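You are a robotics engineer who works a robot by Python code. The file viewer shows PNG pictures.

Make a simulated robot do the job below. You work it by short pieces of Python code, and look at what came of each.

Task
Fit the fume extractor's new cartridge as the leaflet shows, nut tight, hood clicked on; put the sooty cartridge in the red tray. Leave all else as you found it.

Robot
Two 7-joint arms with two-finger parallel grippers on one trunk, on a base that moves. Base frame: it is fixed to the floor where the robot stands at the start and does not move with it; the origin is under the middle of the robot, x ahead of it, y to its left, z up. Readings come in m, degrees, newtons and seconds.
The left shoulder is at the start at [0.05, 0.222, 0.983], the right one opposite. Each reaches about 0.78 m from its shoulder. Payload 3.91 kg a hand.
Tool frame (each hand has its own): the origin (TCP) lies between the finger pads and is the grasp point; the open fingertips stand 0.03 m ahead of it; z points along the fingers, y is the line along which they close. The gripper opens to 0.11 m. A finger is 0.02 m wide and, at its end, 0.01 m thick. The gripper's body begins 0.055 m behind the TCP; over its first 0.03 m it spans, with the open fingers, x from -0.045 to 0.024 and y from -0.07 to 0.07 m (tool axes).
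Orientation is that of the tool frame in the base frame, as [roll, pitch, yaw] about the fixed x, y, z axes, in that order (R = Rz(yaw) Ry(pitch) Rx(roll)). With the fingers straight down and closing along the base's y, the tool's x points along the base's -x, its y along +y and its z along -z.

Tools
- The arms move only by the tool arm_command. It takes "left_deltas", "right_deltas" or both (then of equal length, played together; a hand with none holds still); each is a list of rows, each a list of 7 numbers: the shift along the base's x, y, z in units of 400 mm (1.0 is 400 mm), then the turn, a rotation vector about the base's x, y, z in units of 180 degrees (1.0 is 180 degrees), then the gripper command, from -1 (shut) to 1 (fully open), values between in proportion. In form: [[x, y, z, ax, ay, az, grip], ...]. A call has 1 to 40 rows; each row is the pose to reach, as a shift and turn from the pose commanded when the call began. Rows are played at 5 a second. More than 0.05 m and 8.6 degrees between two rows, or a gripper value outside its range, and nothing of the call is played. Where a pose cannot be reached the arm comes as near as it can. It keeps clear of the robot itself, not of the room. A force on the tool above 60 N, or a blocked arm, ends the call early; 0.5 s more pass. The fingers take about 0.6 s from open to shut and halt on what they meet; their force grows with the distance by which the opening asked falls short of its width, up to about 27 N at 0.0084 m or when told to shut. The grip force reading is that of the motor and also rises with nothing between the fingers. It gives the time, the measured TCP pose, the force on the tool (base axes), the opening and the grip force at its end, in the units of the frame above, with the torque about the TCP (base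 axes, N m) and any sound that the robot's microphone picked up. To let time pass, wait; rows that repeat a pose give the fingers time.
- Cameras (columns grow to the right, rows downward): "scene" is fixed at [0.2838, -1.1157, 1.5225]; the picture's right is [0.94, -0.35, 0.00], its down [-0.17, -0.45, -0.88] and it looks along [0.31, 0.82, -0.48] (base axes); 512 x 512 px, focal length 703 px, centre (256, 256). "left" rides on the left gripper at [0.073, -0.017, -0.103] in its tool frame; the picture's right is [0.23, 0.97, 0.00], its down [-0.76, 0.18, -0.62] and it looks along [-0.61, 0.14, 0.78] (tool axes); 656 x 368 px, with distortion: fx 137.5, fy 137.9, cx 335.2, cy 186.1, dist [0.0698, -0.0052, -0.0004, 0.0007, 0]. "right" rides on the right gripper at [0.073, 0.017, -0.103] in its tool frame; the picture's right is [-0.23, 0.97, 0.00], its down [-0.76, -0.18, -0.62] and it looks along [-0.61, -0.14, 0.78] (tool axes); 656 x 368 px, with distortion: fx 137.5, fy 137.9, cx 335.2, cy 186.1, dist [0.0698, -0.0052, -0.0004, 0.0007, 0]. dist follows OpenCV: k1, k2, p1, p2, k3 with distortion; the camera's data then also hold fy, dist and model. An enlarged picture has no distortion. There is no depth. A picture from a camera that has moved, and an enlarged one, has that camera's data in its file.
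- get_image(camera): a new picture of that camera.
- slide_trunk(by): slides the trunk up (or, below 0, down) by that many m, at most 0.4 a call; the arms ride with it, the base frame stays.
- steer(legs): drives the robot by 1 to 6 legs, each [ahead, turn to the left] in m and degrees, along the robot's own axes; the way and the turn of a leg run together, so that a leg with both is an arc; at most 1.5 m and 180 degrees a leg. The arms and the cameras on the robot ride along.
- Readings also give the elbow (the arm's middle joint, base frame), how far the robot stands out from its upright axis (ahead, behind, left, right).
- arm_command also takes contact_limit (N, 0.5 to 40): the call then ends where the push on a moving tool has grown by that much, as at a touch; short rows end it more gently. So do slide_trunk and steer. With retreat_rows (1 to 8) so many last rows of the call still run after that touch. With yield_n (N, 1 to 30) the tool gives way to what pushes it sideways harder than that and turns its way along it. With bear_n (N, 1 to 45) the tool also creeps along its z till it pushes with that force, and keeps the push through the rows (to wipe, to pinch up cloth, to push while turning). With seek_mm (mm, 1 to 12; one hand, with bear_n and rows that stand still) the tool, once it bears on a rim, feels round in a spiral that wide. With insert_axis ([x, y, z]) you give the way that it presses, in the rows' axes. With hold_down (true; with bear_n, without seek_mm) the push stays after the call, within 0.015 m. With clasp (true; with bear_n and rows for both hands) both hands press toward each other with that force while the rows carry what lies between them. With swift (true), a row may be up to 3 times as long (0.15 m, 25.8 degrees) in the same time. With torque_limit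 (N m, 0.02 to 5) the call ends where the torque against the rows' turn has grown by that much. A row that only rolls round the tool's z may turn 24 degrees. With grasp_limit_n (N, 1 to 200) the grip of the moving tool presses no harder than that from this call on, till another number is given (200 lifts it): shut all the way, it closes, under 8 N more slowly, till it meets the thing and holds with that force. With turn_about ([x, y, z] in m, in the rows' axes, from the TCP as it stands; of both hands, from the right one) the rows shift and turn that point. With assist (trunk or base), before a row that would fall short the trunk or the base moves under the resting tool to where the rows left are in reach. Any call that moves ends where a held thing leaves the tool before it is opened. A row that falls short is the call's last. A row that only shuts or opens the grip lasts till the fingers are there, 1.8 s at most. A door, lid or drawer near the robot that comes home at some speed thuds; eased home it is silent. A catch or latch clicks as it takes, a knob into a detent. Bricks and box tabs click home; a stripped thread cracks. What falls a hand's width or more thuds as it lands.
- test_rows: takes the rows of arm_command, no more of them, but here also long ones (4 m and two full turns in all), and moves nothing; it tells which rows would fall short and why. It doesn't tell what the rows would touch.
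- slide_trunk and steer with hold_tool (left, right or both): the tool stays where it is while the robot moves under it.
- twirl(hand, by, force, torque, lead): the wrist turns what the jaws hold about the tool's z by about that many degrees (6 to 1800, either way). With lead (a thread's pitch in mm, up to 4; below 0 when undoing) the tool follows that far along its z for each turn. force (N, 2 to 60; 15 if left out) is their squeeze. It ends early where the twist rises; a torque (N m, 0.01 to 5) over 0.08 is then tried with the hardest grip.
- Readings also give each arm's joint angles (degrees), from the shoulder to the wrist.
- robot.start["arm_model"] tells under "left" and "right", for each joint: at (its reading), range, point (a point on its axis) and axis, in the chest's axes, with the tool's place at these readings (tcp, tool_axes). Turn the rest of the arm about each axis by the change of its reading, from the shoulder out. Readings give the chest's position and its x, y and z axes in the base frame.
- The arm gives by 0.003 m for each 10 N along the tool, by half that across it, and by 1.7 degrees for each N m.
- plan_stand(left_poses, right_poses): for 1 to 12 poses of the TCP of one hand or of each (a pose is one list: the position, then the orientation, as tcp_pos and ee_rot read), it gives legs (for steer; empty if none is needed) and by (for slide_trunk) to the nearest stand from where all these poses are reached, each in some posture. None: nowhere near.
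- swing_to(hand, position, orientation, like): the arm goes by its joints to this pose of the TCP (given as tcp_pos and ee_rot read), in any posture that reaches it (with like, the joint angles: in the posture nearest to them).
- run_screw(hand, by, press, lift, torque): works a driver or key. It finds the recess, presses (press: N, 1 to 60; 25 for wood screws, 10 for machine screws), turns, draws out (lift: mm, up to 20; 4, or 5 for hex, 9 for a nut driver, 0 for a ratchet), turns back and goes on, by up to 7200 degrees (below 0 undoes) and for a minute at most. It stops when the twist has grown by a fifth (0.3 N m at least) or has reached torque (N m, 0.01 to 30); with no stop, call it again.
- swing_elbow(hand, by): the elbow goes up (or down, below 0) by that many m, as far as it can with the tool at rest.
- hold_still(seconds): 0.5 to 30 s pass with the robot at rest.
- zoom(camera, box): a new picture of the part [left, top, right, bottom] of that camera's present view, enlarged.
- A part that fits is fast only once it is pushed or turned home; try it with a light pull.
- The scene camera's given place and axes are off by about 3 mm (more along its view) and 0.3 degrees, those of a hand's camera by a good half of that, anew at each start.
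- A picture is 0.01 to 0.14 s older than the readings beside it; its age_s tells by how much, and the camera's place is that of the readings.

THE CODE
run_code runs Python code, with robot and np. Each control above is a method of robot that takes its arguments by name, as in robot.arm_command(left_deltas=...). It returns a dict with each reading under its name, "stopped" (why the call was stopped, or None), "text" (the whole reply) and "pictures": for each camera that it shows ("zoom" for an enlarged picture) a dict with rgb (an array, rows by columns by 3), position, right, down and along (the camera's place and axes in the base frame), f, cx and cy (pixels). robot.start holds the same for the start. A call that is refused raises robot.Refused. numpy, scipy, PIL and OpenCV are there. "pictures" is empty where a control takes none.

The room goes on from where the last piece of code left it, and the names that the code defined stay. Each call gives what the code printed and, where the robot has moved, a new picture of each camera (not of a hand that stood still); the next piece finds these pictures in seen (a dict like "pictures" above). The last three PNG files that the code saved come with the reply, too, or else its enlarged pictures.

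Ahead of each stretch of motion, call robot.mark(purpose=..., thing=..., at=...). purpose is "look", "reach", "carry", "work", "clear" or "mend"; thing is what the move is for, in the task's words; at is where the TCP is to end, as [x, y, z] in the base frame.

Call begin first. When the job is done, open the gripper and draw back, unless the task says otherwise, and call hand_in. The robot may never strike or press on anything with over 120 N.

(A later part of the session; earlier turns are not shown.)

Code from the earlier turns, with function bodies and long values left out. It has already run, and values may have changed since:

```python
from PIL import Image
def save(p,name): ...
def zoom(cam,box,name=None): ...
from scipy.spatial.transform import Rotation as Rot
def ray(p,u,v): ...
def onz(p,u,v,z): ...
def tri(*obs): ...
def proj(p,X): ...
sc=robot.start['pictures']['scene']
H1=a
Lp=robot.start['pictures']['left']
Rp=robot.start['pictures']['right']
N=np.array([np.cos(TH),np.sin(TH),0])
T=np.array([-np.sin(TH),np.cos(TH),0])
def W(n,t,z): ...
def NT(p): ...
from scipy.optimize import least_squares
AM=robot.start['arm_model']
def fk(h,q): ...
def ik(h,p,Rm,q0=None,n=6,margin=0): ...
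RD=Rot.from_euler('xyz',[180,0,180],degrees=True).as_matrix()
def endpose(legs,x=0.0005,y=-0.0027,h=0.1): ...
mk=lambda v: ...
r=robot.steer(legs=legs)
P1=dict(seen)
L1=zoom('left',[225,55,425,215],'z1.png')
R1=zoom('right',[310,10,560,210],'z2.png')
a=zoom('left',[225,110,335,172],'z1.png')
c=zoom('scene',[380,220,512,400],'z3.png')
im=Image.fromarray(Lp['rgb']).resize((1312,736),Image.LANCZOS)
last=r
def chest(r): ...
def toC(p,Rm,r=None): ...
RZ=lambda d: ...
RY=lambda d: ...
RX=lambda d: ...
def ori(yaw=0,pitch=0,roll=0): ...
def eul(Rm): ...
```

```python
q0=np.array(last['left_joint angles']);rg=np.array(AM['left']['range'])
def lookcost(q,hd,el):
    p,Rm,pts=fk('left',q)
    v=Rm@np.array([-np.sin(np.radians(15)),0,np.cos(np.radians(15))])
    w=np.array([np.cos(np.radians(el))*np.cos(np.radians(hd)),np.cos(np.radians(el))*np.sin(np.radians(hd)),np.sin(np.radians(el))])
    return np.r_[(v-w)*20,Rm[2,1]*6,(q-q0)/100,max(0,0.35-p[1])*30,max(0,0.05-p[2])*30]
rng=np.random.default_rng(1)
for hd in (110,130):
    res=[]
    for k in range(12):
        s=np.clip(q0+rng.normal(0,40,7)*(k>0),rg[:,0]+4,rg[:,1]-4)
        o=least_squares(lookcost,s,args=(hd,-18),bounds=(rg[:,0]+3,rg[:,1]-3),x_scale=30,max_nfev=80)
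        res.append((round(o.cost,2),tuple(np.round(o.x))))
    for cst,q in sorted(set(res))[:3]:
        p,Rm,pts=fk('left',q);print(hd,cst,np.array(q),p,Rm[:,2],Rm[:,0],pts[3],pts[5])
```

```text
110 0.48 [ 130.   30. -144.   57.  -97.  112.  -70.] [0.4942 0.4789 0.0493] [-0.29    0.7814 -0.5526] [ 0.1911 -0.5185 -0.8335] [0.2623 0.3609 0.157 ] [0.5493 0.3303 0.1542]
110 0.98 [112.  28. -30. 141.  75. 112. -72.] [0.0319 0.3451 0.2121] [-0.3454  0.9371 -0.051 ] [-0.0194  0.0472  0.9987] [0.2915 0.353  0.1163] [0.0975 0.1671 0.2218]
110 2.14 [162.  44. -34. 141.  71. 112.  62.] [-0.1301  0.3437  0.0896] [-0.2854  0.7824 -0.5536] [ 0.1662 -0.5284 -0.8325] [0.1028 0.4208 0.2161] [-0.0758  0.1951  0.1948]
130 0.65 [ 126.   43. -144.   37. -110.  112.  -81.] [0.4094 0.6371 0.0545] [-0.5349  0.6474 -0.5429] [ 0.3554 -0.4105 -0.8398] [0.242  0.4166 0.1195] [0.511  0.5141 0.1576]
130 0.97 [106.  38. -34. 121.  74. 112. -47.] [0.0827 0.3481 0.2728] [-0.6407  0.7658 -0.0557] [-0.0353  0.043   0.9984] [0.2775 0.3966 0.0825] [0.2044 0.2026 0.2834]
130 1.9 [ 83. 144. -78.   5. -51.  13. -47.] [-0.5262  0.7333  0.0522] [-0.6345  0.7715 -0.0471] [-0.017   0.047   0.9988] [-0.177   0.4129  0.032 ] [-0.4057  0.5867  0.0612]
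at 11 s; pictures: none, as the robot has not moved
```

```python
def fromq(h,q,r=None):
    c,A=chest(r or last);p,Rm,_=fk(h,q);return c+A@p,A@Rm
fl=lambda v:[float(x) for x in v]
q=[130,34,-142,50,-102,111,-75]
p,Rm=fromq('left',q);print(NT(p),eul(Rm))
robot.mark(purpose='look',thing='new cartridge',at=fl(p))
last=robot.swing_to(hand='left',position=fl(p),orientation=eul(Rm),like=q);print(last['text'])
```

```text
[0.6329 0.215  1.2505] [-175.80232520495986, 54.42901242105105, -47.201993429994246]
t: 13.4
left_tcp_pos: [0.5505, 0.3795, 1.2502]
left_ee_rot: [-175.7, 54.6, -47.3]
left_ft_force: [-0.4, -0.5, -0.4]
left_wrist_torque: [0.0, 0.02, -0.01]
left_grip_width: 0.1101
left_grasp_force: 0.0
left_joint angles: [129.8, 34.5, -140.8, 50.2, -103.2, 111.4, -75.2]
left_elbow: [0.3681, 0.1738, 1.3296]
right_tcp_pos: [0.5989, -0.4129, 1.3082]
right_ee_rot: [179.8, 0.1, -164.5]
right_ft_force: [0.0, -1.1, -0.6]
right_wrist_torque: [-0.01, -0.02, -0.01]
right_grip_width: 0.1099
right_grasp_force: 0.0
right_joint angles: [-8.4, 137.9, 44.8, 97.9, -36.5, 105.0, -140.9]
right_elbow: [0.431, -0.6293, 1.4057]
trunk travel left (down, up): [-0.424, 0.058]
robot x, y, heading: [0.2275, -0.2584, 15.5]
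stands out: [0.585, 0.293, 0.582, 0.486]
chest position: [0.2272, -0.26, 1.1821]
chest axes: [[0.9633, 0.2685, 0.0], [-0.2685, 0.9633, 0.0], [0.0, 0.0, 1.0]]
at 13 s; pictures: scene, left
```

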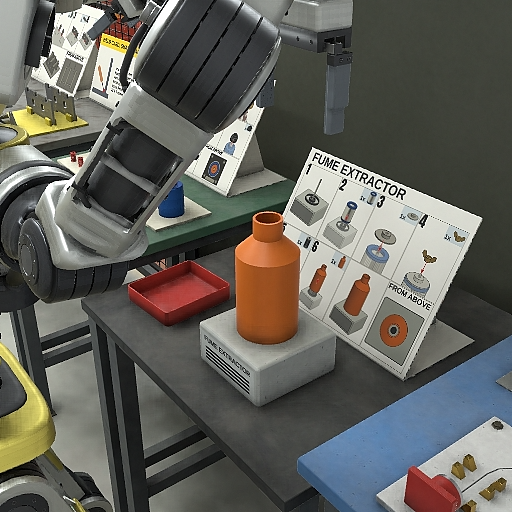

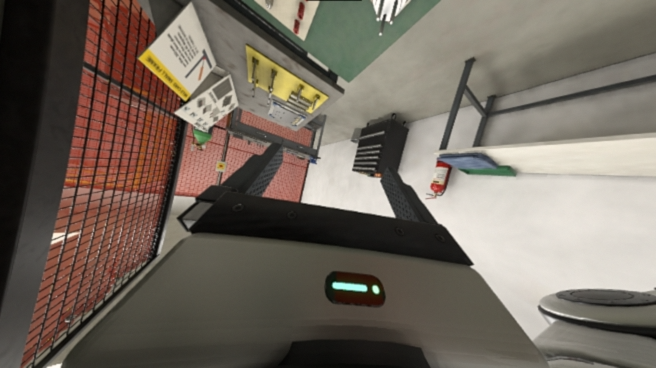

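```python
def zoomr(cam,box,name):
    p=zoom(cam,box)
    Image.fromarray(p['rgb']).rotate(180).resize((984,int(984*p['rgb'].shape[0]/p['rgb'].shape[1])),Image.LANCZOS).save(name);return p
a=zoomr('left',[400,60,656,230],'z1.png')
b=zoomr('left',[320,100,460,200],'z2.png')
c=zoomr('left',[180,60,350,190],'z3.png')
P2=dict(seen)
```

```text
at 13 s; pictures: z1.png, z2.png, z3.png
```

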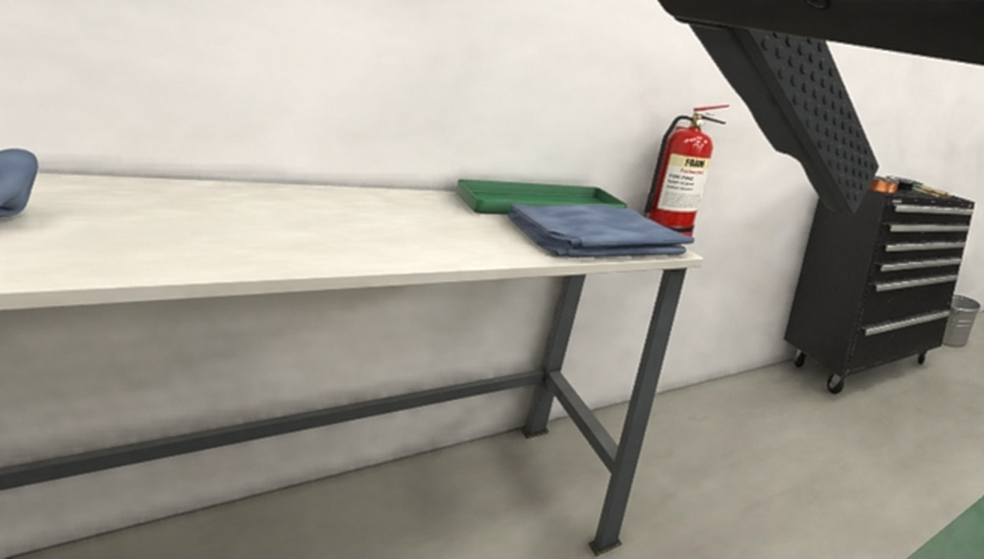

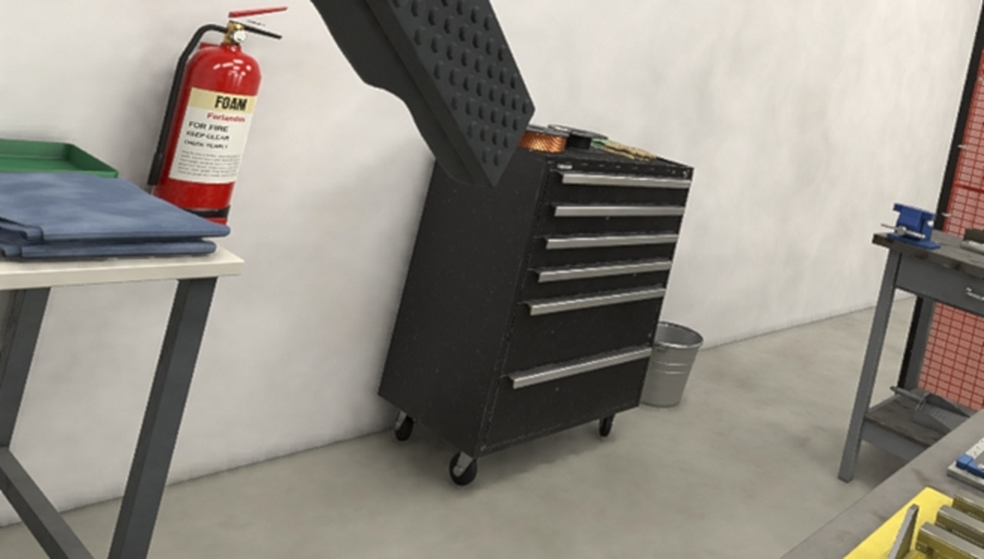

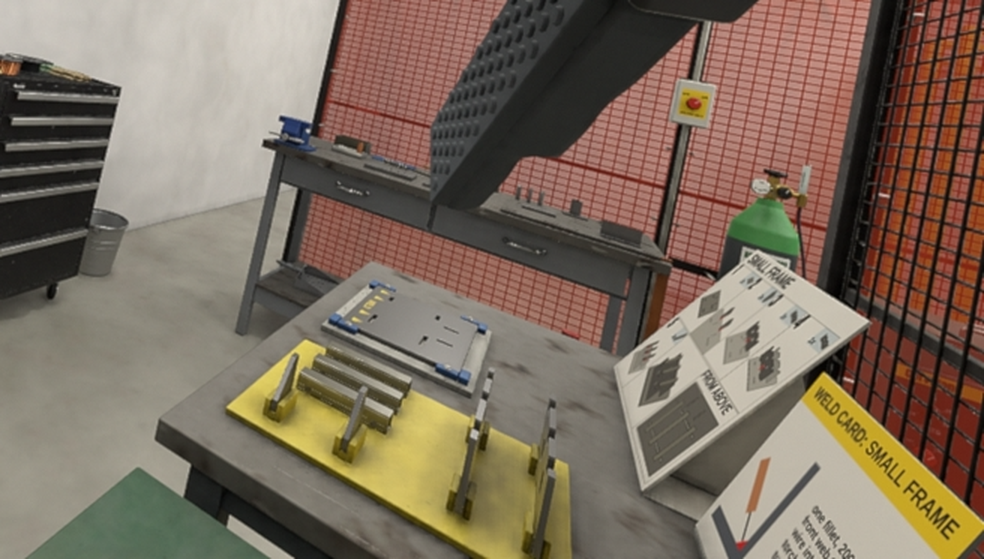

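```python
Image.fromarray(P2['left']['rgb']).rotate(180).crop((0,120,260,300)).resize((1040,720),Image.LANCZOS).save('z1.png')
b=zoomr('left',[580,100,656,200],'z2.png')
c=zoomr('left',[430,135,540,195],'z3.png')
print(b['along'],b['f'],b['cx'],b['cy'],b['rgb'].shape)
pp=P2['left']
for uv in [(470,60),(490,97),(437,151),(655,135),(655,176),(500,175)]:
    print(uv,NT(onz(pp,*uv,0)),NT(onz(pp,*uv,0.8)))
```

```text
[-0.7364  0.6757  0.0364] 592.2 -625.1 320.2 (373, 656, 3)
(470, 60) [-0.7401  0.7747  0.    ] [0.1785 0.3477 0.8   ]
(490, 97) [-1.3738  0.7806  0.    ] [-0.0503  0.3498  0.8   ]
(437, 151) [-3.0065  1.9188  0.    ] [-0.6399  0.7609  0.8   ]
(655, 135) [-3.0084 -0.0471  0.    ] [-0.6406  0.0509  0.8   ]
(655, 176) [-5.0555 -0.2325  0.    ] [-1.3798 -0.016   0.8   ]
(500, 175) [-5.5488  1.412   0.    ] [-1.558   0.5778  0.8   ]
at 13 s; pictures: z1.png, z2.png, z3.png
```

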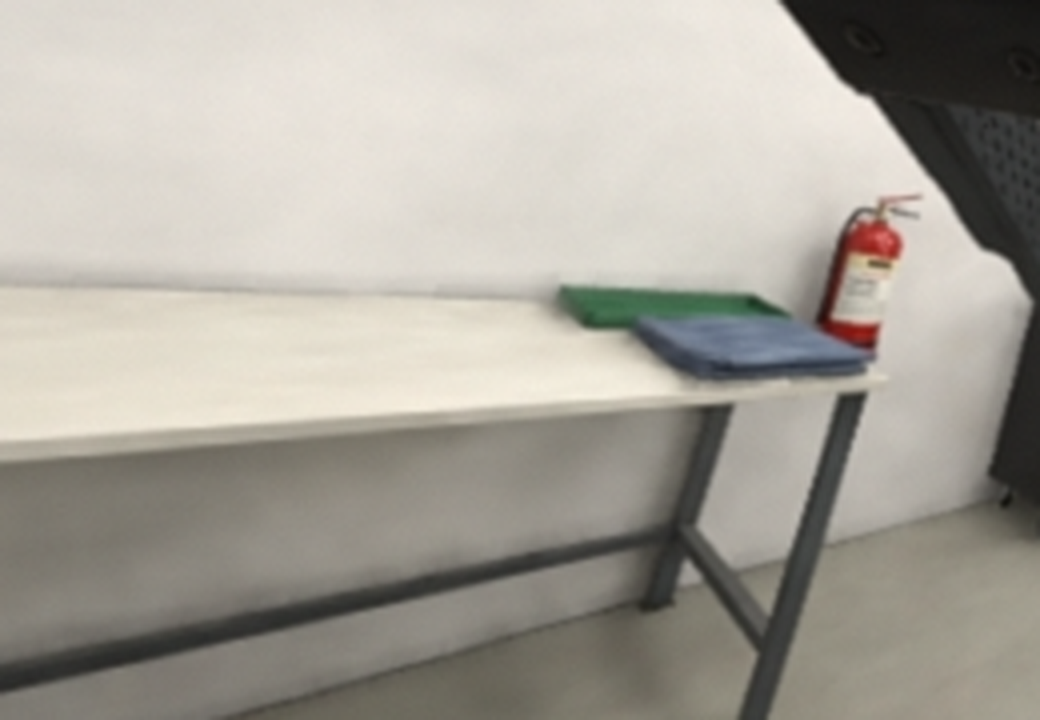

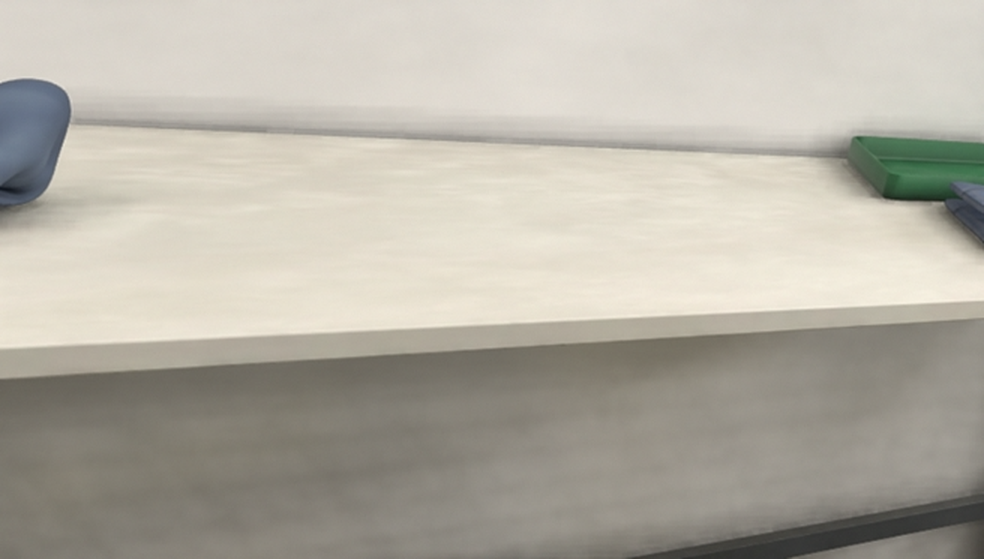

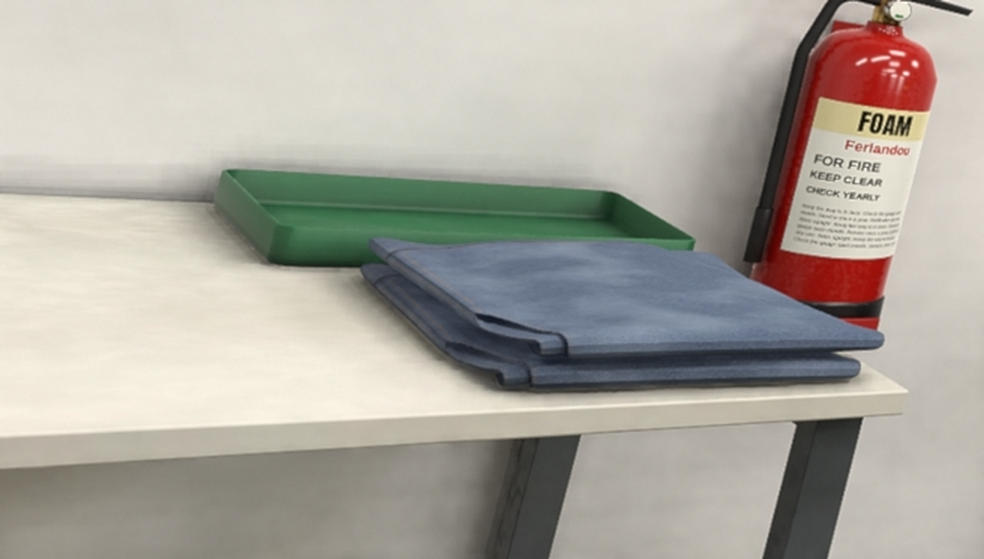

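```python
def ont(p,u,v,t):
    o,d=ray(p,u,v); return o+d*(t-o@T)/(d@T)
print('leaflet top right',NT(ont(sc,482,216,-0.534)),'top left',NT(tri((sc,313,148),(P1['right'],479,203))[0]))
q0=np.array(last['left_joint angles']);cc,AA=chest(last)
def cost2(q):
    p,Rm,pts=fk('left',q);p=cc+AA@p;Rm=AA@Rm
    cam=p+Rm@np.array([0.073,-0.017,-0.103])
    v=Rm@np.array([-np.sin(np.radians(12)),0,np.cos(np.radians(12))])
    w=W(0.97,-0.3,0.8)-cam;w/=np.linalg.norm(w)
    return np.r_[(v-w)*5,(q-q0)/100,max(0,0.80-cam@N)*30,max(0,1.2-p[2])*30,max(0,-0.02-cam@T)*10]
res=[]
for k in range(12):
    s=np.clip(q0+rng.normal(0,40,7)*(k>0),rg[:,0]+4,rg[:,1]-4)
    o=least_squares(cost2,s,bounds=(rg[:,0]+3,rg[:,1]-3),x_scale=30,max_nfev=80)
    res.append((round(o.cost,2),tuple(np.round(o.x))))
for cst,q in sorted(set(res))[:4]:
    p,Rm=fromq('left',q);print(cst,np.array(q),NT(p),NT(Rm[:,2]),NT(Rm[:,0]),NT(p+Rm@np.array([0.073,-0.017,-0.103])))
```

```text
leaflet top right [ 0.8785 -0.534   1.0345] top left [ 0.8747 -0.1216  1.0339]
0.34 [112.  29. -96.  27. -50.  85. -54.] [ 0.7911 -0.0407  1.2377] [ 0.371 -0.565 -0.737] [ 0.4071 -0.6144  0.6759] [ 0.7967 -0.018   1.3629]
at 13 s; pictures: none, as the robot has not moved
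```

```python
q=[112,29,-96,27,-50,85,-54]
p,Rm=fromq('left',q)
robot.mark(purpose='look',thing='new cartridge',at=fl(p))
last=robot.swing_to(hand='left',position=fl(p),orientation=eul(Rm),like=q);print(last['text'])
```

```text
t: 15.3
left_tcp_pos: [0.7725, 0.175, 1.2393]
left_ee_rot: [179.7, -42.4, -40.9]
left_ft_force: [0.1, -0.6, -0.3]
left_wrist_torque: [0.01, 0.0, 0.02]
left_grip_width: 0.1101
left_grasp_force: 0.0
left_joint angles: [111.1, 28.4, -92.0, 25.8, -53.5, 86.2, -53.9]
left_elbow: [0.4268, 0.1549, 1.2808]
right_tcp_pos: [0.5989, -0.4129, 1.3083]
right_ee_rot: [179.8, 0.1, -164.5]
right_ft_force: [0.8, 0.4, 0.3]
right_wrist_torque: [-0.04, 0.01, 0.0]
right_grip_width: 0.1099
right_grasp_force: 0.0
right_joint angles: [-8.4, 137.9, 44.8, 97.9, -36.5, 105.0, -140.9]
right_elbow: [0.431, -0.6293, 1.4057]
trunk travel left (down, up): [-0.424, 0.058]
robot x, y, heading: [0.2275, -0.2584, 15.5]
stands out: [0.712, 0.293, 0.429, 0.486]
chest position: [0.2271, -0.26, 1.1821]
chest axes: [[0.9633, 0.2685, 0.0001], [-0.2685, 0.9633, 0.0], [-0.0001, 0.0, 1.0]]
at 15 s; pictures: scene, left
```

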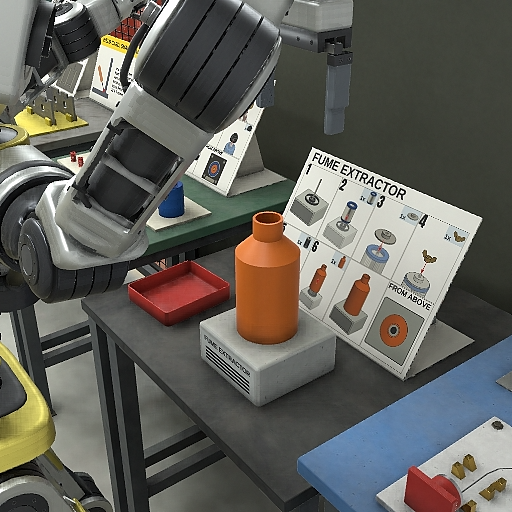

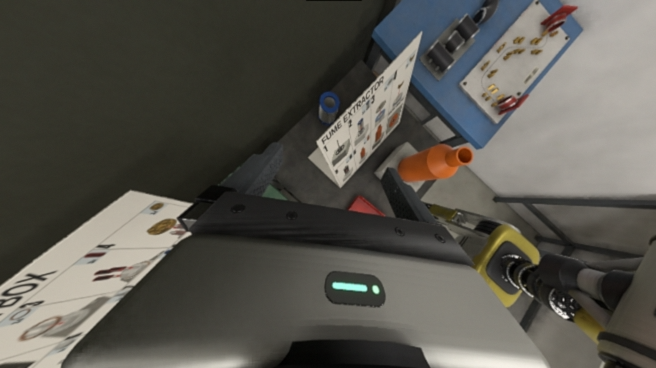

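```python
P3=dict(seen)
C1=zoom('left',[275,70,385,132],'z1.png')
C2=zoom('left',[240,20,500,220],'z2.png')
C3=zoom('left',[370,130,480,192],'z3.png')
```

```text
at 15 s; pictures: z1.png, z2.png, z3.png
```

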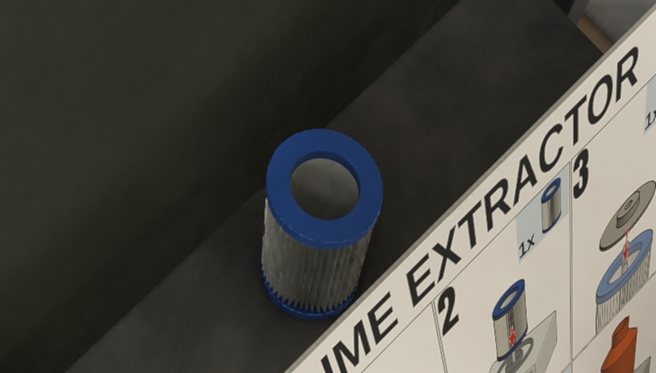

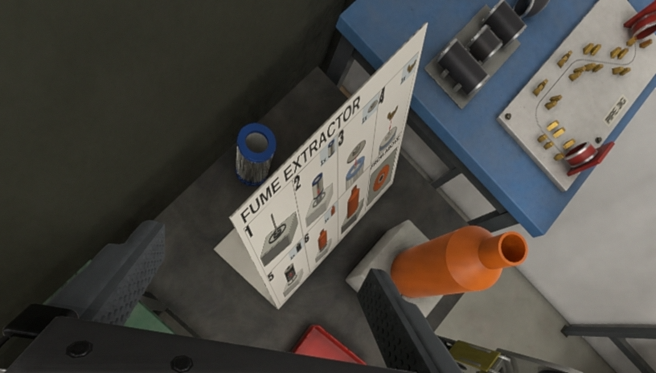

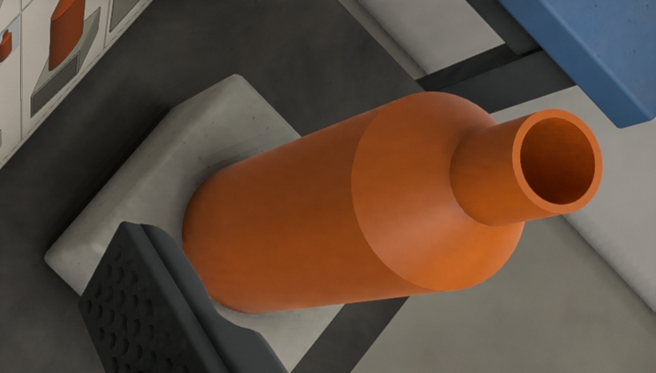

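```python
def circ(P):
    P=np.array(P)[:,:2];A=np.c_[2*P,np.ones(len(P))];s=np.linalg.lstsq(A,(P**2).sum(1),rcond=None)[0]
    return s[:2],np.sqrt(s[2]+s[0]**2+s[1]**2)
def circz(p,uvs,z):
    c,r=circ([NT(onz(p,u,v,z)) for u,v in uvs]);return c,round(float(r),4)
top=[(324,129),(266,183),(383,187),(320,241),(283,143),(366,146),(282,226),(365,225)]
bot=[(261,275),(272,303),(290,316),(312,321),(335,317)]
for z in (0.765,0.77): print('bot',z,circz(C1,bot,z))
for z in (0.86,0.87,0.88,0.89,0.9): print('top',z,circz(C1,top,z))
print('inner',circz(C1,[(325,151),(290,185),(360,186),(324,220)],0.88))
print('table back',[NT(onz(C2,*uv,0.765)) for uv in [(318,67),(160,215),(240,140)]])
print('stand',[NT(onz(C2,*uv,0.765)) for uv in [(213,250),(279,309)]])
print('leaflet top',NT(onz(C2,229,215,1.034)),NT(onz(C2,428,22,1.034)))
print('hood top',tri((C3,557,157),(H1,226,75),(L1,247,237),(R1,313,236)))
print('tray', NT(onz(C2,316,325,0.795)))
print('green leaflet',[NT(onz(P3['left'],*uv,1.09)) for uv in [(131,190),(190,203)]], NT(tri((sc,278,79),(P3['left'],131,190))[0]))
```

```text
bot 0.765 (array([ 0.9841, -0.3049]), 0.0361)
bot 0.77 (array([ 0.9825, -0.3025]), 0.0358)
top 0.86 (array([ 0.9874, -0.3083]), 0.037)
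top 0.87 (array([ 0.9836, -0.3025]), 0.0362)
top 0.88 (array([ 0.9798, -0.2968]), 0.0355)
top 0.89 (array([ 0.976, -0.291]), 0.0348)
top 0.9 (array([ 0.9723, -0.2853]), 0.034)
inner (array([ 0.9793, -0.2969]), 0.0214)
table back [array([ 1.0524, -0.6098,  0.765 ]), array([ 1.0488, -0.0897,  0.765 ]), array([ 1.0506, -0.3372,  0.765 ])]
stand [array([ 0.9198, -0.1138,  0.765 ]), array([ 0.7273, -0.1202,  0.765 ])]
leaflet top [ 0.8808 -0.1157  1.034 ] [ 0.8803 -0.5245  1.034 ]
hood top (array([ 0.6531, -0.1918,  1.047 ]), [0.0025, 0.0039, 0.0006, 0.0027])
tray [ 0.6485 -0.1456  0.795 ]
green leaflet [array([0.9967, 0.1587, 1.09  ]), array([0.9307, 0.1258, 1.09  ])] [0.9918 0.1537 1.0974]
at 15 s; pictures: none, as the robot has not moved
```

```python
a=zoom('left',[420,170,656,340],'z1.png')
b=zoom('scene',[0,300,212,512],'z2.png')
c=zoom('left',[290,125,400,200],'z3.png')
print(robot.plan_stand(left_poses=[list(W(0.983,-0.302,0.87))+eul(ori(0,0,0))])['text'])
print(robot.plan_stand(left_poses=[list(W(0.983,-0.302,0.87))+eul(ori(0,0,90))])['text'])
print(robot.plan_stand(right_poses=[list(W(0.983,-0.302,0.87))+eul(ori(0,0,0))])['text'])
```

```text
legs: [[0.0, 45.0], [0.1061, 0.0], [0.0, -135.0]]
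by: -0.1
legs: [[0.0, 45.0], [0.1061, 0.0], [0.0, -135.0]]
by: -0.1
legs: [[0.075, 0.0], [0.0, 90.0]]
by: -0.1
at 15 s; pictures: scene, z1.png, z2.png, z3.png
```

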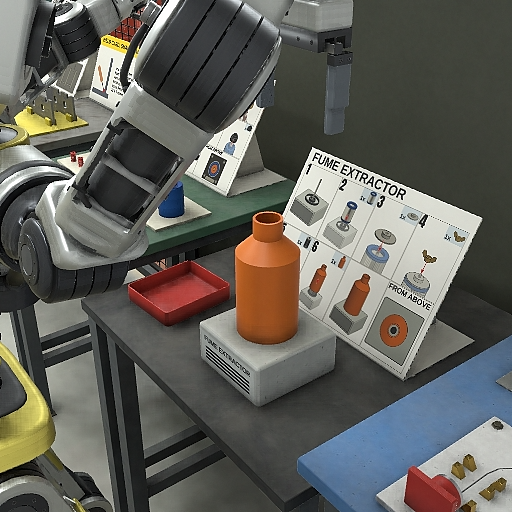

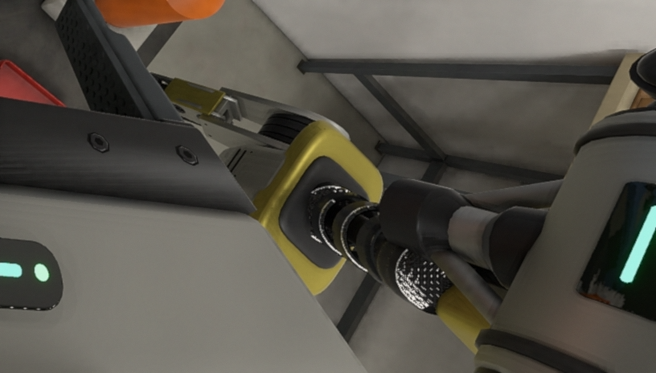

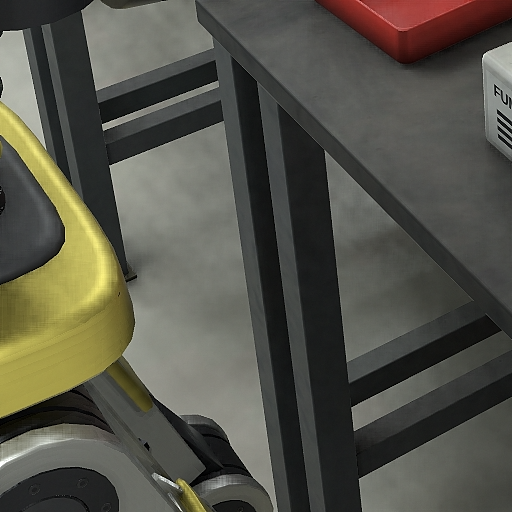

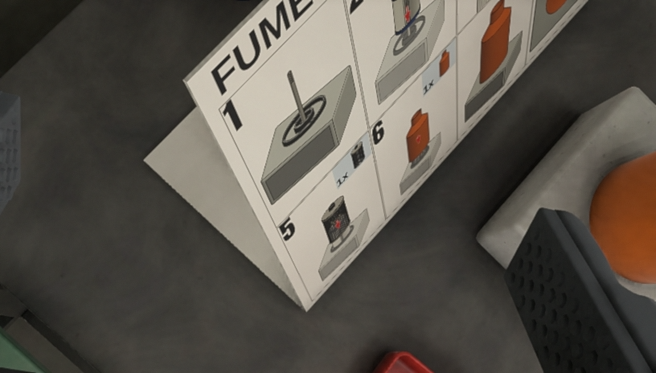

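```python
print([ (NT(x),e) for x,e in [tri((b,118,285),(a,320,124)),tri((b,64,240),(a,322,156)),tri((b,130,335),(a,305,122))]])
for z in (0.8,0.85,0.9,0.95):
    print(z,[NT(onz(a,*uv,z))[:2] for uv in [(320,122),(383,185),(315,293),(255,205)]],NT(onz(b,122,280,z))[:2])
print('thigh',[NT(ont(b,*uv,-0.315-0.19)) for uv in [(100,430),(165,470),(150,405)]])
print('thigh',[NT(ont(b,*uv,-0.315-0.13)) for uv in [(270,505),(230,480)]])
print('wall', [NT(onz(Rp,*uv,0)) for uv in [(255,167)]], NT(tri((P1['left'],243,144),(P3['left'],372,66))[0]))
a2=zoom('left',[335,20,445,82],'z1.png')
a3=zoom('left',[230,120,340,200],'z2.png')
```

```text
[(array([ 0.175 , -0.4264,  0.8961]), [0.0066, 0.0066]), (array([ 0.1586, -0.3796,  0.9061]), [0.0011, 0.0011]), (array([ 0.1716, -0.4319,  0.8683]), [0.0025, 0.0025])]
0.8 [array([ 0.06  , -0.5148]), array([-0.1489, -0.5202]), array([-0.1436, -0.2398]), array([ 0.0781, -0.2825])] [ 0.2058 -0.3042]
0.85 [array([ 0.1254, -0.4708]), array([-0.065 , -0.4757]), array([-0.0601, -0.2202]), array([ 0.1419, -0.2591])] [ 0.1895 -0.3628]
0.9 [array([ 0.1907, -0.4268]), array([ 0.0189, -0.4312]), array([ 0.0233, -0.2005]), array([ 0.2056, -0.2357])] [ 0.1733 -0.4214]
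0.95 [array([ 0.2561, -0.3828]), array([ 0.1028, -0.3867]), array([ 0.1067, -0.1809]), array([ 0.2694, -0.2123])] [ 0.1571 -0.4799]
thigh [array([ 0.1265, -0.505 ,  0.8872]), array([ 0.1544, -0.505 ,  0.8416]), array([ 0.1528, -0.505 ,  0.8883])]
thigh [array([ 0.2293, -0.445 ,  0.712 ]), array([ 0.2075, -0.445 ,  0.7472])]
wall [array([ 0.4212, -1.3334,  0.    ])] [ 1.05   -0.9544  0.3537]
at 15 s; pictures: z1.png, z2.png
```

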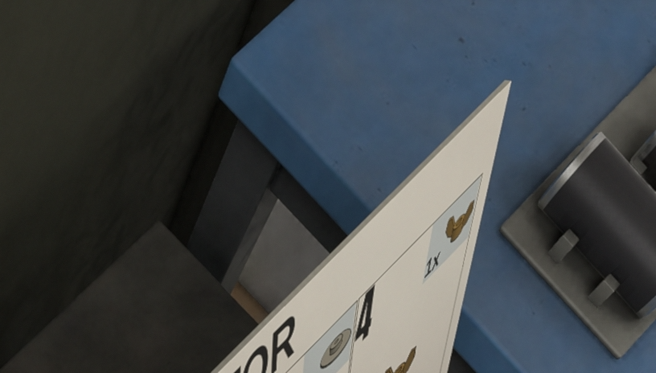

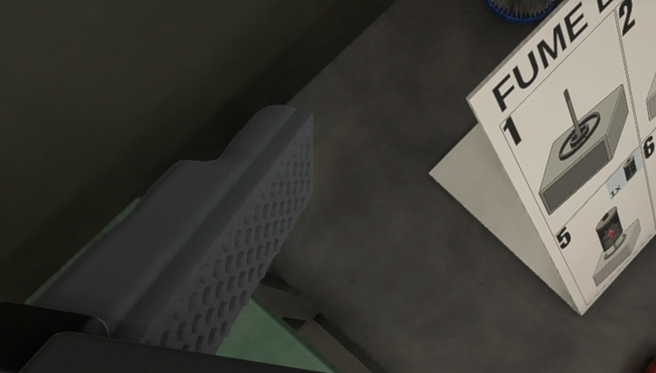

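```python
def ikc(h,p,Rm,q0,r=None,w=0.0004,margin=4):
    p,Rm=toC(p,Rm,r);rg=np.array(AM[h]['range']);q0=np.clip(np.array(q0,float),rg[:,0]+margin+.1,rg[:,1]-margin-.1)
    q=q0
    for ww in (w,w/30):
        qr=q.copy()
        def f(q):
            a,b,_=fk(h,q);return np.r_[a-p,0.2*Rot.from_matrix(b@Rm.T).as_rotvec(),ww*(q-qr)/10]
        o=least_squares(f,q,bounds=(rg[:,0]+margin,rg[:,1]-margin),x_scale=30,max_nfev=100);q=o.x
    c,A=chest(r or last)
    return np.round(q,1),round(float(np.linalg.norm(o.fun[:6])),4),NT(c+A@fk(h,q)[2][3])
E=NT([0.6531,-0.1918,0]);print(E)
for qs in ([120,10,-110,90,-75,80,-90],[120,10,-110,90,105,-80,90]):
  for yw in (45,):
    q=qs
    for pos in [(E[0],E[1],1.10),(E[0],E[1],1.03),(E[0],E[1],1.22),(0.64,-0.53,1.2),(0.64,-0.53,0.95),(0.48,-0.53,0.92),(E[0],E[1],0.96)]:
        q,e,el=ikc('right',W(*pos),ori(yw),q);print(yw,np.round(pos,3),q,e,el)
```

```text
[ 0.5768 -0.3614  0.    ]
45 [ 0.577 -0.361  1.1  ] [ 113.4   21.5  -99.5   93.6  -68.4   88.2 -155.2] 0.0 [ 0.4597 -0.6253  1.2917]
45 [ 0.577 -0.361  1.03 ] [ 107.1   21.7 -104.1   97.   -75.    80.8 -153. ] 0.0 [ 0.4702 -0.6266  1.2608]
45 [ 0.577 -0.361  1.22 ] [ 122.9   17.7  -92.7   79.9  -60.1  102.4 -160.4] 0.0 [ 0.4413 -0.6061  1.3385]
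45 [ 0.64 -0.53  1.2 ] [ 109.    38.8  -79.4   84.5  -79.1  111.  -168. ] 0.0382 [ 0.4272 -0.7057  1.265 ]
45 [ 0.64 -0.53  0.95] [  97.4   42.3 -108.4   95.2  -90.    76.  -168. ] 0.0247 [ 0.4292 -0.7207  1.2059]
45 [ 0.48 -0.53  0.92] [  95.9   59.5 -112.9  128.3  -98.9   74.2 -155.7] 0.0 [ 0.3639 -0.7816  1.1914]
45 [ 0.577 -0.361  0.96 ] [  95.3   22.  -102.5   97.1  -86.3   79.  -150.9] 0.0 [ 0.48  -0.628  1.204]
45 [ 0.577 -0.361  1.1  ] [113.4  21.5 -99.5  93.6 111.6 -88.2  24.8] 0.0 [ 0.4597 -0.6254  1.2917]
45 [ 0.577 -0.361  1.03 ] [ 107.1   21.7 -104.1   97.   105.   -80.8   27. ] 0.0 [ 0.4702 -0.6267  1.2608]
45 [ 0.577 -0.361  1.22 ] [ 122.9   17.7  -92.7   79.9  119.9 -102.4   19.6] 0.0 [ 0.4413 -0.6062  1.3385]
45 [ 0.64 -0.53  1.2 ] [ 119.9   36.   -97.9   75.1  111.  -105.6   -4.8] 0.0 [ 0.4175 -0.6936  1.3054]
45 [ 0.64 -0.53  0.95] [  96.8   41.8 -107.7   89.5   95.3  -76.9    1.1] 0.0 [ 0.4309 -0.7188  1.2036]
45 [ 0.48 -0.53  0.92] [  95.2   59.7 -112.2  128.3   80.9  -74.6   24.3] 0.0 [ 0.3634 -0.782   1.1896]
45 [ 0.577 -0.361  0.96 ] [  94.9   22.1 -102.    97.1   93.3  -79.4   29.1] 0.0 [ 0.48   -0.6285  1.202 ]
at 15 s; pictures: none, as the robot has not moved
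```

```python
def show(r,hands=('left','right')):
    print('stopped:',r['stopped'],'t',r['t'])
    for h in hands:
        print(h,'NT',NT(r[h+'_tcp_pos']),'rot',r[h+'_ee_rot'],'F',r[h+'_ft_force'],'M',r[h+'_wrist_torque'],'w',r[h+'_grip_width'],'gf',r[h+'_grasp_force'],'q',r[h+'_joint angles'],'el',NT(r[h+'_elbow']))
    known=('t:','left_','right_','trunk travel','robot x','stands out','chest ')
    for l in r['text'].split('\n'):
        if not l.startswith(known): print('  >',l)
p=W(E[0],E[1],1.15)
q,e,el=ikc('right',p,ori(45),[122,12,-105,90,120,-88,25]);print(q,e,el)
robot.mark(purpose='reach',thing='hood',at=fl(W(E[0],E[1],1.03)))
last=robot.swing_to(hand='right',position=fl(p),orientation=eul(ori(45)),like=fl(q));show(last)
```

```text
[ 123.    19.6 -103.9   89.1  120.9  -89.1   20.3] 0.0 [ 0.4409 -0.6161  1.3342]
Traceback (most recent call last):
  File "code26", line 12, in <module>
    last=robot.swing_to(hand='right',position=fl(p),orientation=eul(ori(45)),like=fl(q));show(last)
Refused: it found no way there; nothing moved
at 15 s; pictures: scene
```

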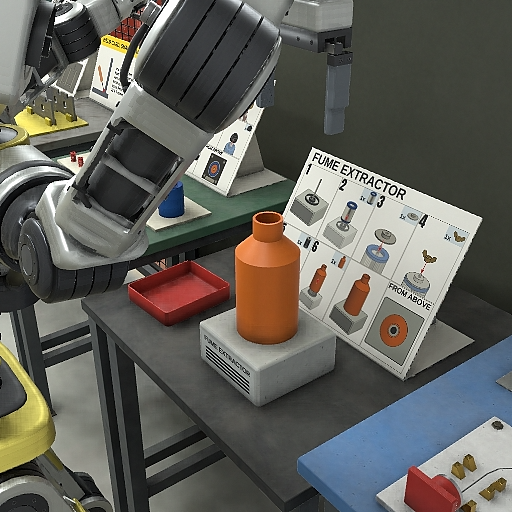

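```python
qa=np.array(last['right_joint angles'])
def jpath(h,qa,qb,n=11,pr=False):
    P=np.array([fromq(h,qa+(np.array(qb)-qa)*s)[0] for s in np.linspace(0,1,n)])
    d=P[-1]-P[0];s=np.clip((P-P[0])@d/(d@d),0,1);dev=np.linalg.norm(P-P[0]-s[:,None]*d,axis=1)
    if pr:
        for x in P: print('   ',NT(x))
    return round(dev.max(),3),round(min(P[0,2],P[-1,2])-P[:,2].min(),3)
print(jpath('right',qa,q,pr=True))
q2,e,el=ikc('right',p,ori(10),[122,12,-105,90,-60,88,-130]);print(q2,e,el,jpath('right',qa,q2,pr=True))
# present family
qq=qa
for pos in [(E[0],E[1],1.22),(E[0],E[1],1.15),(E[0],E[1],1.03),(E[0],E[1],0.96)]:
    qq,e,el=ikc('right',W(*pos),ori(0),qq,margin=1);print(pos,qq,e,el)
```

```text
[ 0.4656 -0.56    1.3081]
    [ 0.48   -0.5651  1.342 ]
    [ 0.5021 -0.5987  1.4033]
    [ 0.5327 -0.6694  1.4507]
    [ 0.5868 -0.7405  1.4493]
    [ 0.668  -0.7544  1.4024]
    [ 0.7457 -0.681   1.3392]
    [ 0.7741 -0.5472  1.2791]
    [ 0.7357 -0.4196  1.222 ]
    [ 0.6569 -0.3548  1.1717]
    [ 0.577  -0.3615  1.15  ]
(np.float64(0.307), np.float64(0.0))
    [ 0.4656 -0.56    1.3081]
    [ 0.4598 -0.6381  1.3079]
    [ 0.4573 -0.6937  1.2817]
    [ 0.4697 -0.7162  1.2403]
    [ 0.4982 -0.7017  1.2   ]
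    [ 0.5338 -0.6534  1.173 ]
    [ 0.563  -0.5818  1.1624]
    [ 0.577  -0.502   1.1615]
    [ 0.5766 -0.4304  1.1605]
    [ 0.5722 -0.3808  1.1546]
    [ 0.5767 -0.3613  1.1503]
[ 124.1   19.3 -105.3   89.1  -58.    88.2 -125.3] 0.0 [ 0.4385 -0.6148  1.3387] (np.float64(0.181), np.float64(0.0))
(np.float64(0.5768328140529627), np.float64(-0.3613734282314352), 1.22) [ -58.2  146.    90.    97.9  -61.7   91.5 -112.8] 0.0608 [ 0.4167 -0.6844  1.3178]
(np.float64(0.5768328140529627), np.float64(-0.3613734282314352), 1.15) [ -65.   146.    87.7  102.7  -67.8   86.9 -110.5] 0.0501 [ 0.4315 -0.6845  1.2903]
(np.float64(0.5768328140529627), np.float64(-0.3613734282314352), 1.03) [ -65.   146.    68.6  110.1  -73.4   67.  -109.7] 0.0528 [ 0.4335 -0.6856  1.2841]
(np.float64(0.5768328140529627), np.float64(-0.3613734282314352), 0.96) [ -65.   146.    57.2  113.4  -78.1   53.9 -108.9] 0.069 [ 0.4341 -0.6871  1.2805]
at 15 s; pictures: none, as the robot has not moved
```

```python
q2,e,el=ikc('right',p,ori(0),[122,12,-105,90,-60,88,-120]);print(q2,e,el,jpath('right',qa,q2))
robot.mark(purpose='reach',thing='hood',at=fl(W(E[0],E[1],1.03)))
last=robot.swing_to(hand='right',position=fl(p),orientation=eul(ori(0)),like=fl(q2));show(last)
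```

```text
[ 124.1   19.3 -105.3   89.1  -58.    88.2 -115.3] 0.0 [ 0.4384 -0.6148  1.3387] (np.float64(0.181), np.float64(0.0))
Traceback (most recent call last):
  File "code28", line 4, in <module>
    last=robot.swing_to(hand='right',position=fl(p),orientation=eul(ori(0)),like=fl(q2));show(last)
Refused: it found no way there; nothing moved
at 15 s; pictures: scene
```

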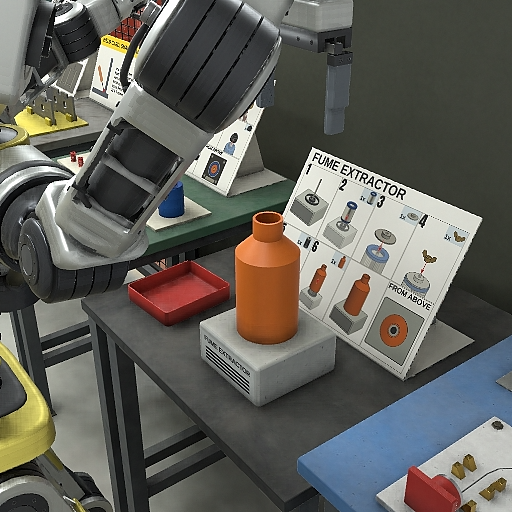

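```python
def pose(h,r=None):
    r=r or last
    return np.array(r[h+'_tcp_pos']),Rot.from_euler('xyz',r[h+'_ee_rot'],degrees=True).as_matrix()
def row(p0,R0,p,Rm,g):
    return fl(np.r_[(np.array(p)-p0)/0.4,Rot.from_matrix(Rm@R0.T).as_rotvec()/np.pi,g])
p0,R0_=pose('right')
rows=[row(p0,R0_,W(*x),ori(0),1) for x in [(0.55,-0.42,1.2),(E[0],E[1],1.15),(E[0],E[1],1.03),(E[0],E[1],0.96)]]
print(robot.test_rows(right_deltas=rows)['text'])
rows=[row(p0,R0_,W(*x),ori(0),1) for x in [(E[0],E[1],1.15)]]
print(robot.test_rows(right_deltas=rows)['text'])
print([m for m in dir(robot) if not m.startswith('_')])
```

```text
right hand would fall short: row 1, 2, 3, 4 (row 1: joint 2 at its end (1 is at the shoulder); short by 0.018 m and 0.0 degrees; another posture of the arm reaches the last pose; with assist the robot looks for a place from which the rows are in reach)
right hand would fall short: row 1 (row 1: joint 2 at its end (1 is at the shoulder); short by 0.095 m and 1.0 degrees; another posture of the arm reaches the last pose; with assist the robot looks for a place from which the rows are in reach)
['Refused', 'start']
at 15 s; pictures: scene
```

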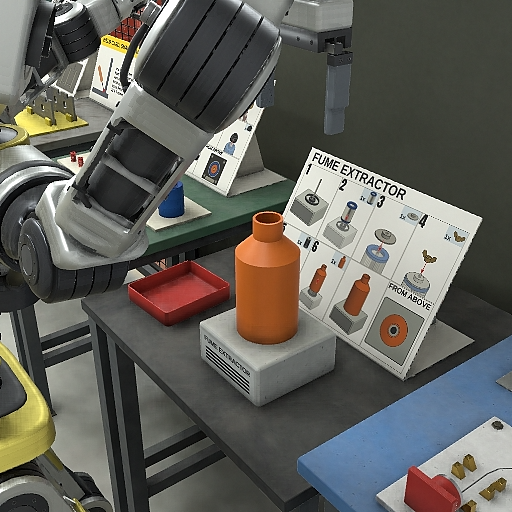

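```python
robot.mark(purpose='reach',thing='hood',at=fl(W(E[0],E[1],1.03)))
done=False
cands=[]
for pos,qs in [((E[0],E[1],1.2),[118,20,-95,85,-58,98,-118]),((0.57,-0.42,1.2),[110,28,-85,90,-60,100,-125]),((0.56,-0.50,1.2),[100,40,-72,92,-62,105,-130]),((0.55,-0.58,1.18),[85,55,-60,95,-65,108,-135])]:
    qq,e,el=ikc('right',W(*pos),ori(0),qs);cands.append((W(*pos),ori(0),qq))
for s in (0.8,0.7,0.6):
    qq=qa+(q2-qa)*s;pp_,Rm=fromq('right',qq);cands.append((pp_,Rm,qq))
for pp_,Rm,qq in cands:
    print(NT(pp_),qq,jpath('right',qa,qq))
    try:
        last=robot.swing_to(hand='right',position=fl(pp_),orientation=eul(Rm),like=fl(qq));show(last);break
    except robot.Refused as ex: print('  refused',ex)
```

```text
[ 0.5768 -0.3614  1.2   ] [ 122.4   18.6  -95.1   82.9  -60.2   99.  -114.8] (np.float64(0.185), np.float64(0.022))
  refused it found no way there; nothing moved
[ 0.57 -0.42  1.2 ] [ 117.7   29.2  -87.9   90.3  -65.1  104.9 -115.2] (np.float64(0.186), np.float64(0.025))
  refused it found no way there; nothing moved
[ 0.56 -0.5   1.2 ] [ 114.1   42.3  -82.2   96.7  -68.2  111.  -120.4] (np.float64(0.189), np.float64(0.028))
stopped: None t 19.9
left NT [ 0.7909 -0.0402  1.239 ] rot [179.8, -42.4, -41.0] F [-0.2, 0.0, 0.1] M [-0.02, 0.0, 0.0] w 0.1101 gf 0.0 q [111.5, 28.7, -94.1, 26.3, -51.8, 85.6, -54.2] el [0.4517 0.0328 1.2802]
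right NT [ 0.5585 -0.4999  1.2003] rot [179.8, 0.2, -164.4] F [-0.3, 0.6, -1.2] M [-0.04, -0.03, 0.0] w 0.1099 gf 0.1 q [113.2, 42.3, -81.0, 96.9, -68.8, 111.4, -120.1] el [ 0.4077 -0.7194  1.2762]
at 20 s; pictures: scene, right
```

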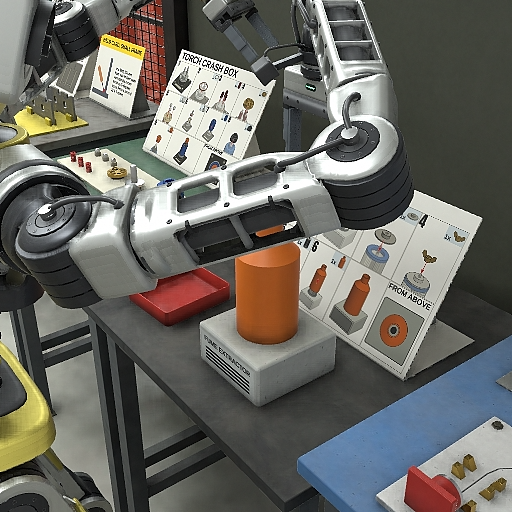

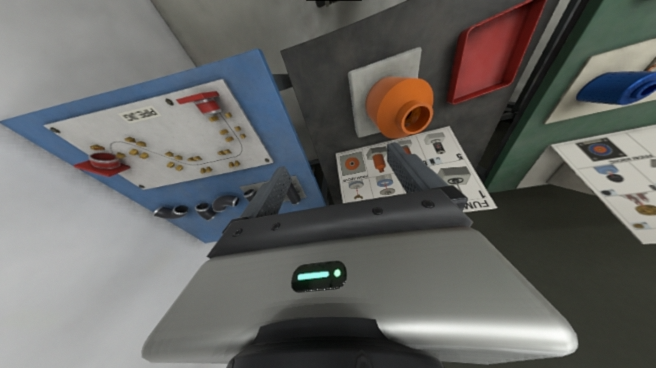

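```python
from scipy.spatial.transform import Slerp
from scipy.interpolate import PchipInterpolator
G=lambda w:float(np.clip(w/0.11*2-1,-1,1))
grip={'left':1.0,'right':1.0}
def plan(h,wps,step=0.035,astep=6.5,n=None,ease=True):
    # wps: list of (position, rotation or None, grip or None); a smooth way through them
    p0,R0=pose(h);P=[p0];Rs=[R0];g=[grip[h]]
    for w in wps:
        P.append(np.array(w[0],float) if w[0] is not None else P[-1]);Rs.append(w[1] if len(w)>1 and w[1] is not None else Rs[-1]);g.append(w[2] if len(w)>2 and w[2] is not None else g[-1])
    P=np.array(P)
    L=[max(np.linalg.norm(P[i+1]-P[i])/step,np.degrees(Rot.from_matrix(Rs[i+1]@Rs[i].T).magnitude())/astep,0.3) for i in range(len(P)-1)]
    s=np.r_[0,np.cumsum(L)]
    f=PchipInterpolator(s,P);sl=Slerp(s,Rot.from_matrix(np.array(Rs)))
    n=n or int(np.ceil(s[-1]*(1.25 if ease else 1)))+ (1 if ease else 0)
    u=np.arange(1,n+1)/n
    if ease: u=0.5*u+0.5*(3*u**2-2*u**3)
    ss=np.clip(u*s[-1],0,s[-1])
    return [row(p0,R0,f(x),sl(x).as_matrix(),float(np.interp(x,s,g))) for x in ss]
def go(left=None,right=None,step=0.035,astep=6.5,n=None,hold=0,ease=True,test=False,quiet=False,**kw):
    global last
    hs={h:w for h,w in (('left',left),('right',right)) if w is not None}
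    n=n or max(len(plan(h,w,step,astep,None,ease)) for h,w in hs.items())
    rows={h+'_deltas':plan(h,w,step,astep,n,ease) for h,w in hs.items()}
    for k in rows: rows[k]=rows[k]+[rows[k][-1]]*hold
    if test:
        print(len(list(rows.values())[0]),'rows:',robot.test_rows(**rows)['text']);return
    last=robot.arm_command(**rows,**kw)
    for h in hs: grip[h]=rows[h+'_deltas'][-1][6]
    if not quiet: show(last,list(hs))
    return last
def zat(cam,X,half=55,name=None,scale=1.5):
    p=robot.get_image(camera=cam)['pictures'][cam]
    u,v=proj(p,X)[0];H,Wd=p['rgb'].shape[:2];hv=half*H/Wd
    u=float(np.clip(u,half,Wd-half));v=float(np.clip(v,hv,H-hv))
    z=zoom(cam,[round(u-half),round(v-hv),round(u+half),round(v+hv)])
    if name: save(z,name)
    return z
Ra=zat('right',W(E[0],E[1],1.0),70,'z1.png')
go(right=[(W(E[0]-0.003,E[1]-0.03,1.15),ori(0),G(0.09)),(W(E[0],E[1],1.10),ori(0),G(0.075))])
Rb=zat('right',W(E[0],E[1],1.03),90,'z2.png')
La=zat('left',W(E[0],E[1],1.07),55,'z3.png')
```

```text
stopped: None t 21.9
right NT [ 0.5772 -0.3622  1.0995] rot [-179.5, -0.2, -164.2] F [0.0, -0.4, 0.3] M [-0.03, 0.01, -0.02] w 0.0753 gf 0.0 q [109.2, 21.5, -94.5, 92.9, -72.1, 92.3, -109.3] el [ 0.4653 -0.6248  1.2763]
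  > right joints allow a turn about the tool's z of: [310.0, -60.0]
at 22 s; pictures: scene, right, z1.png, z2.png, z3.png
```

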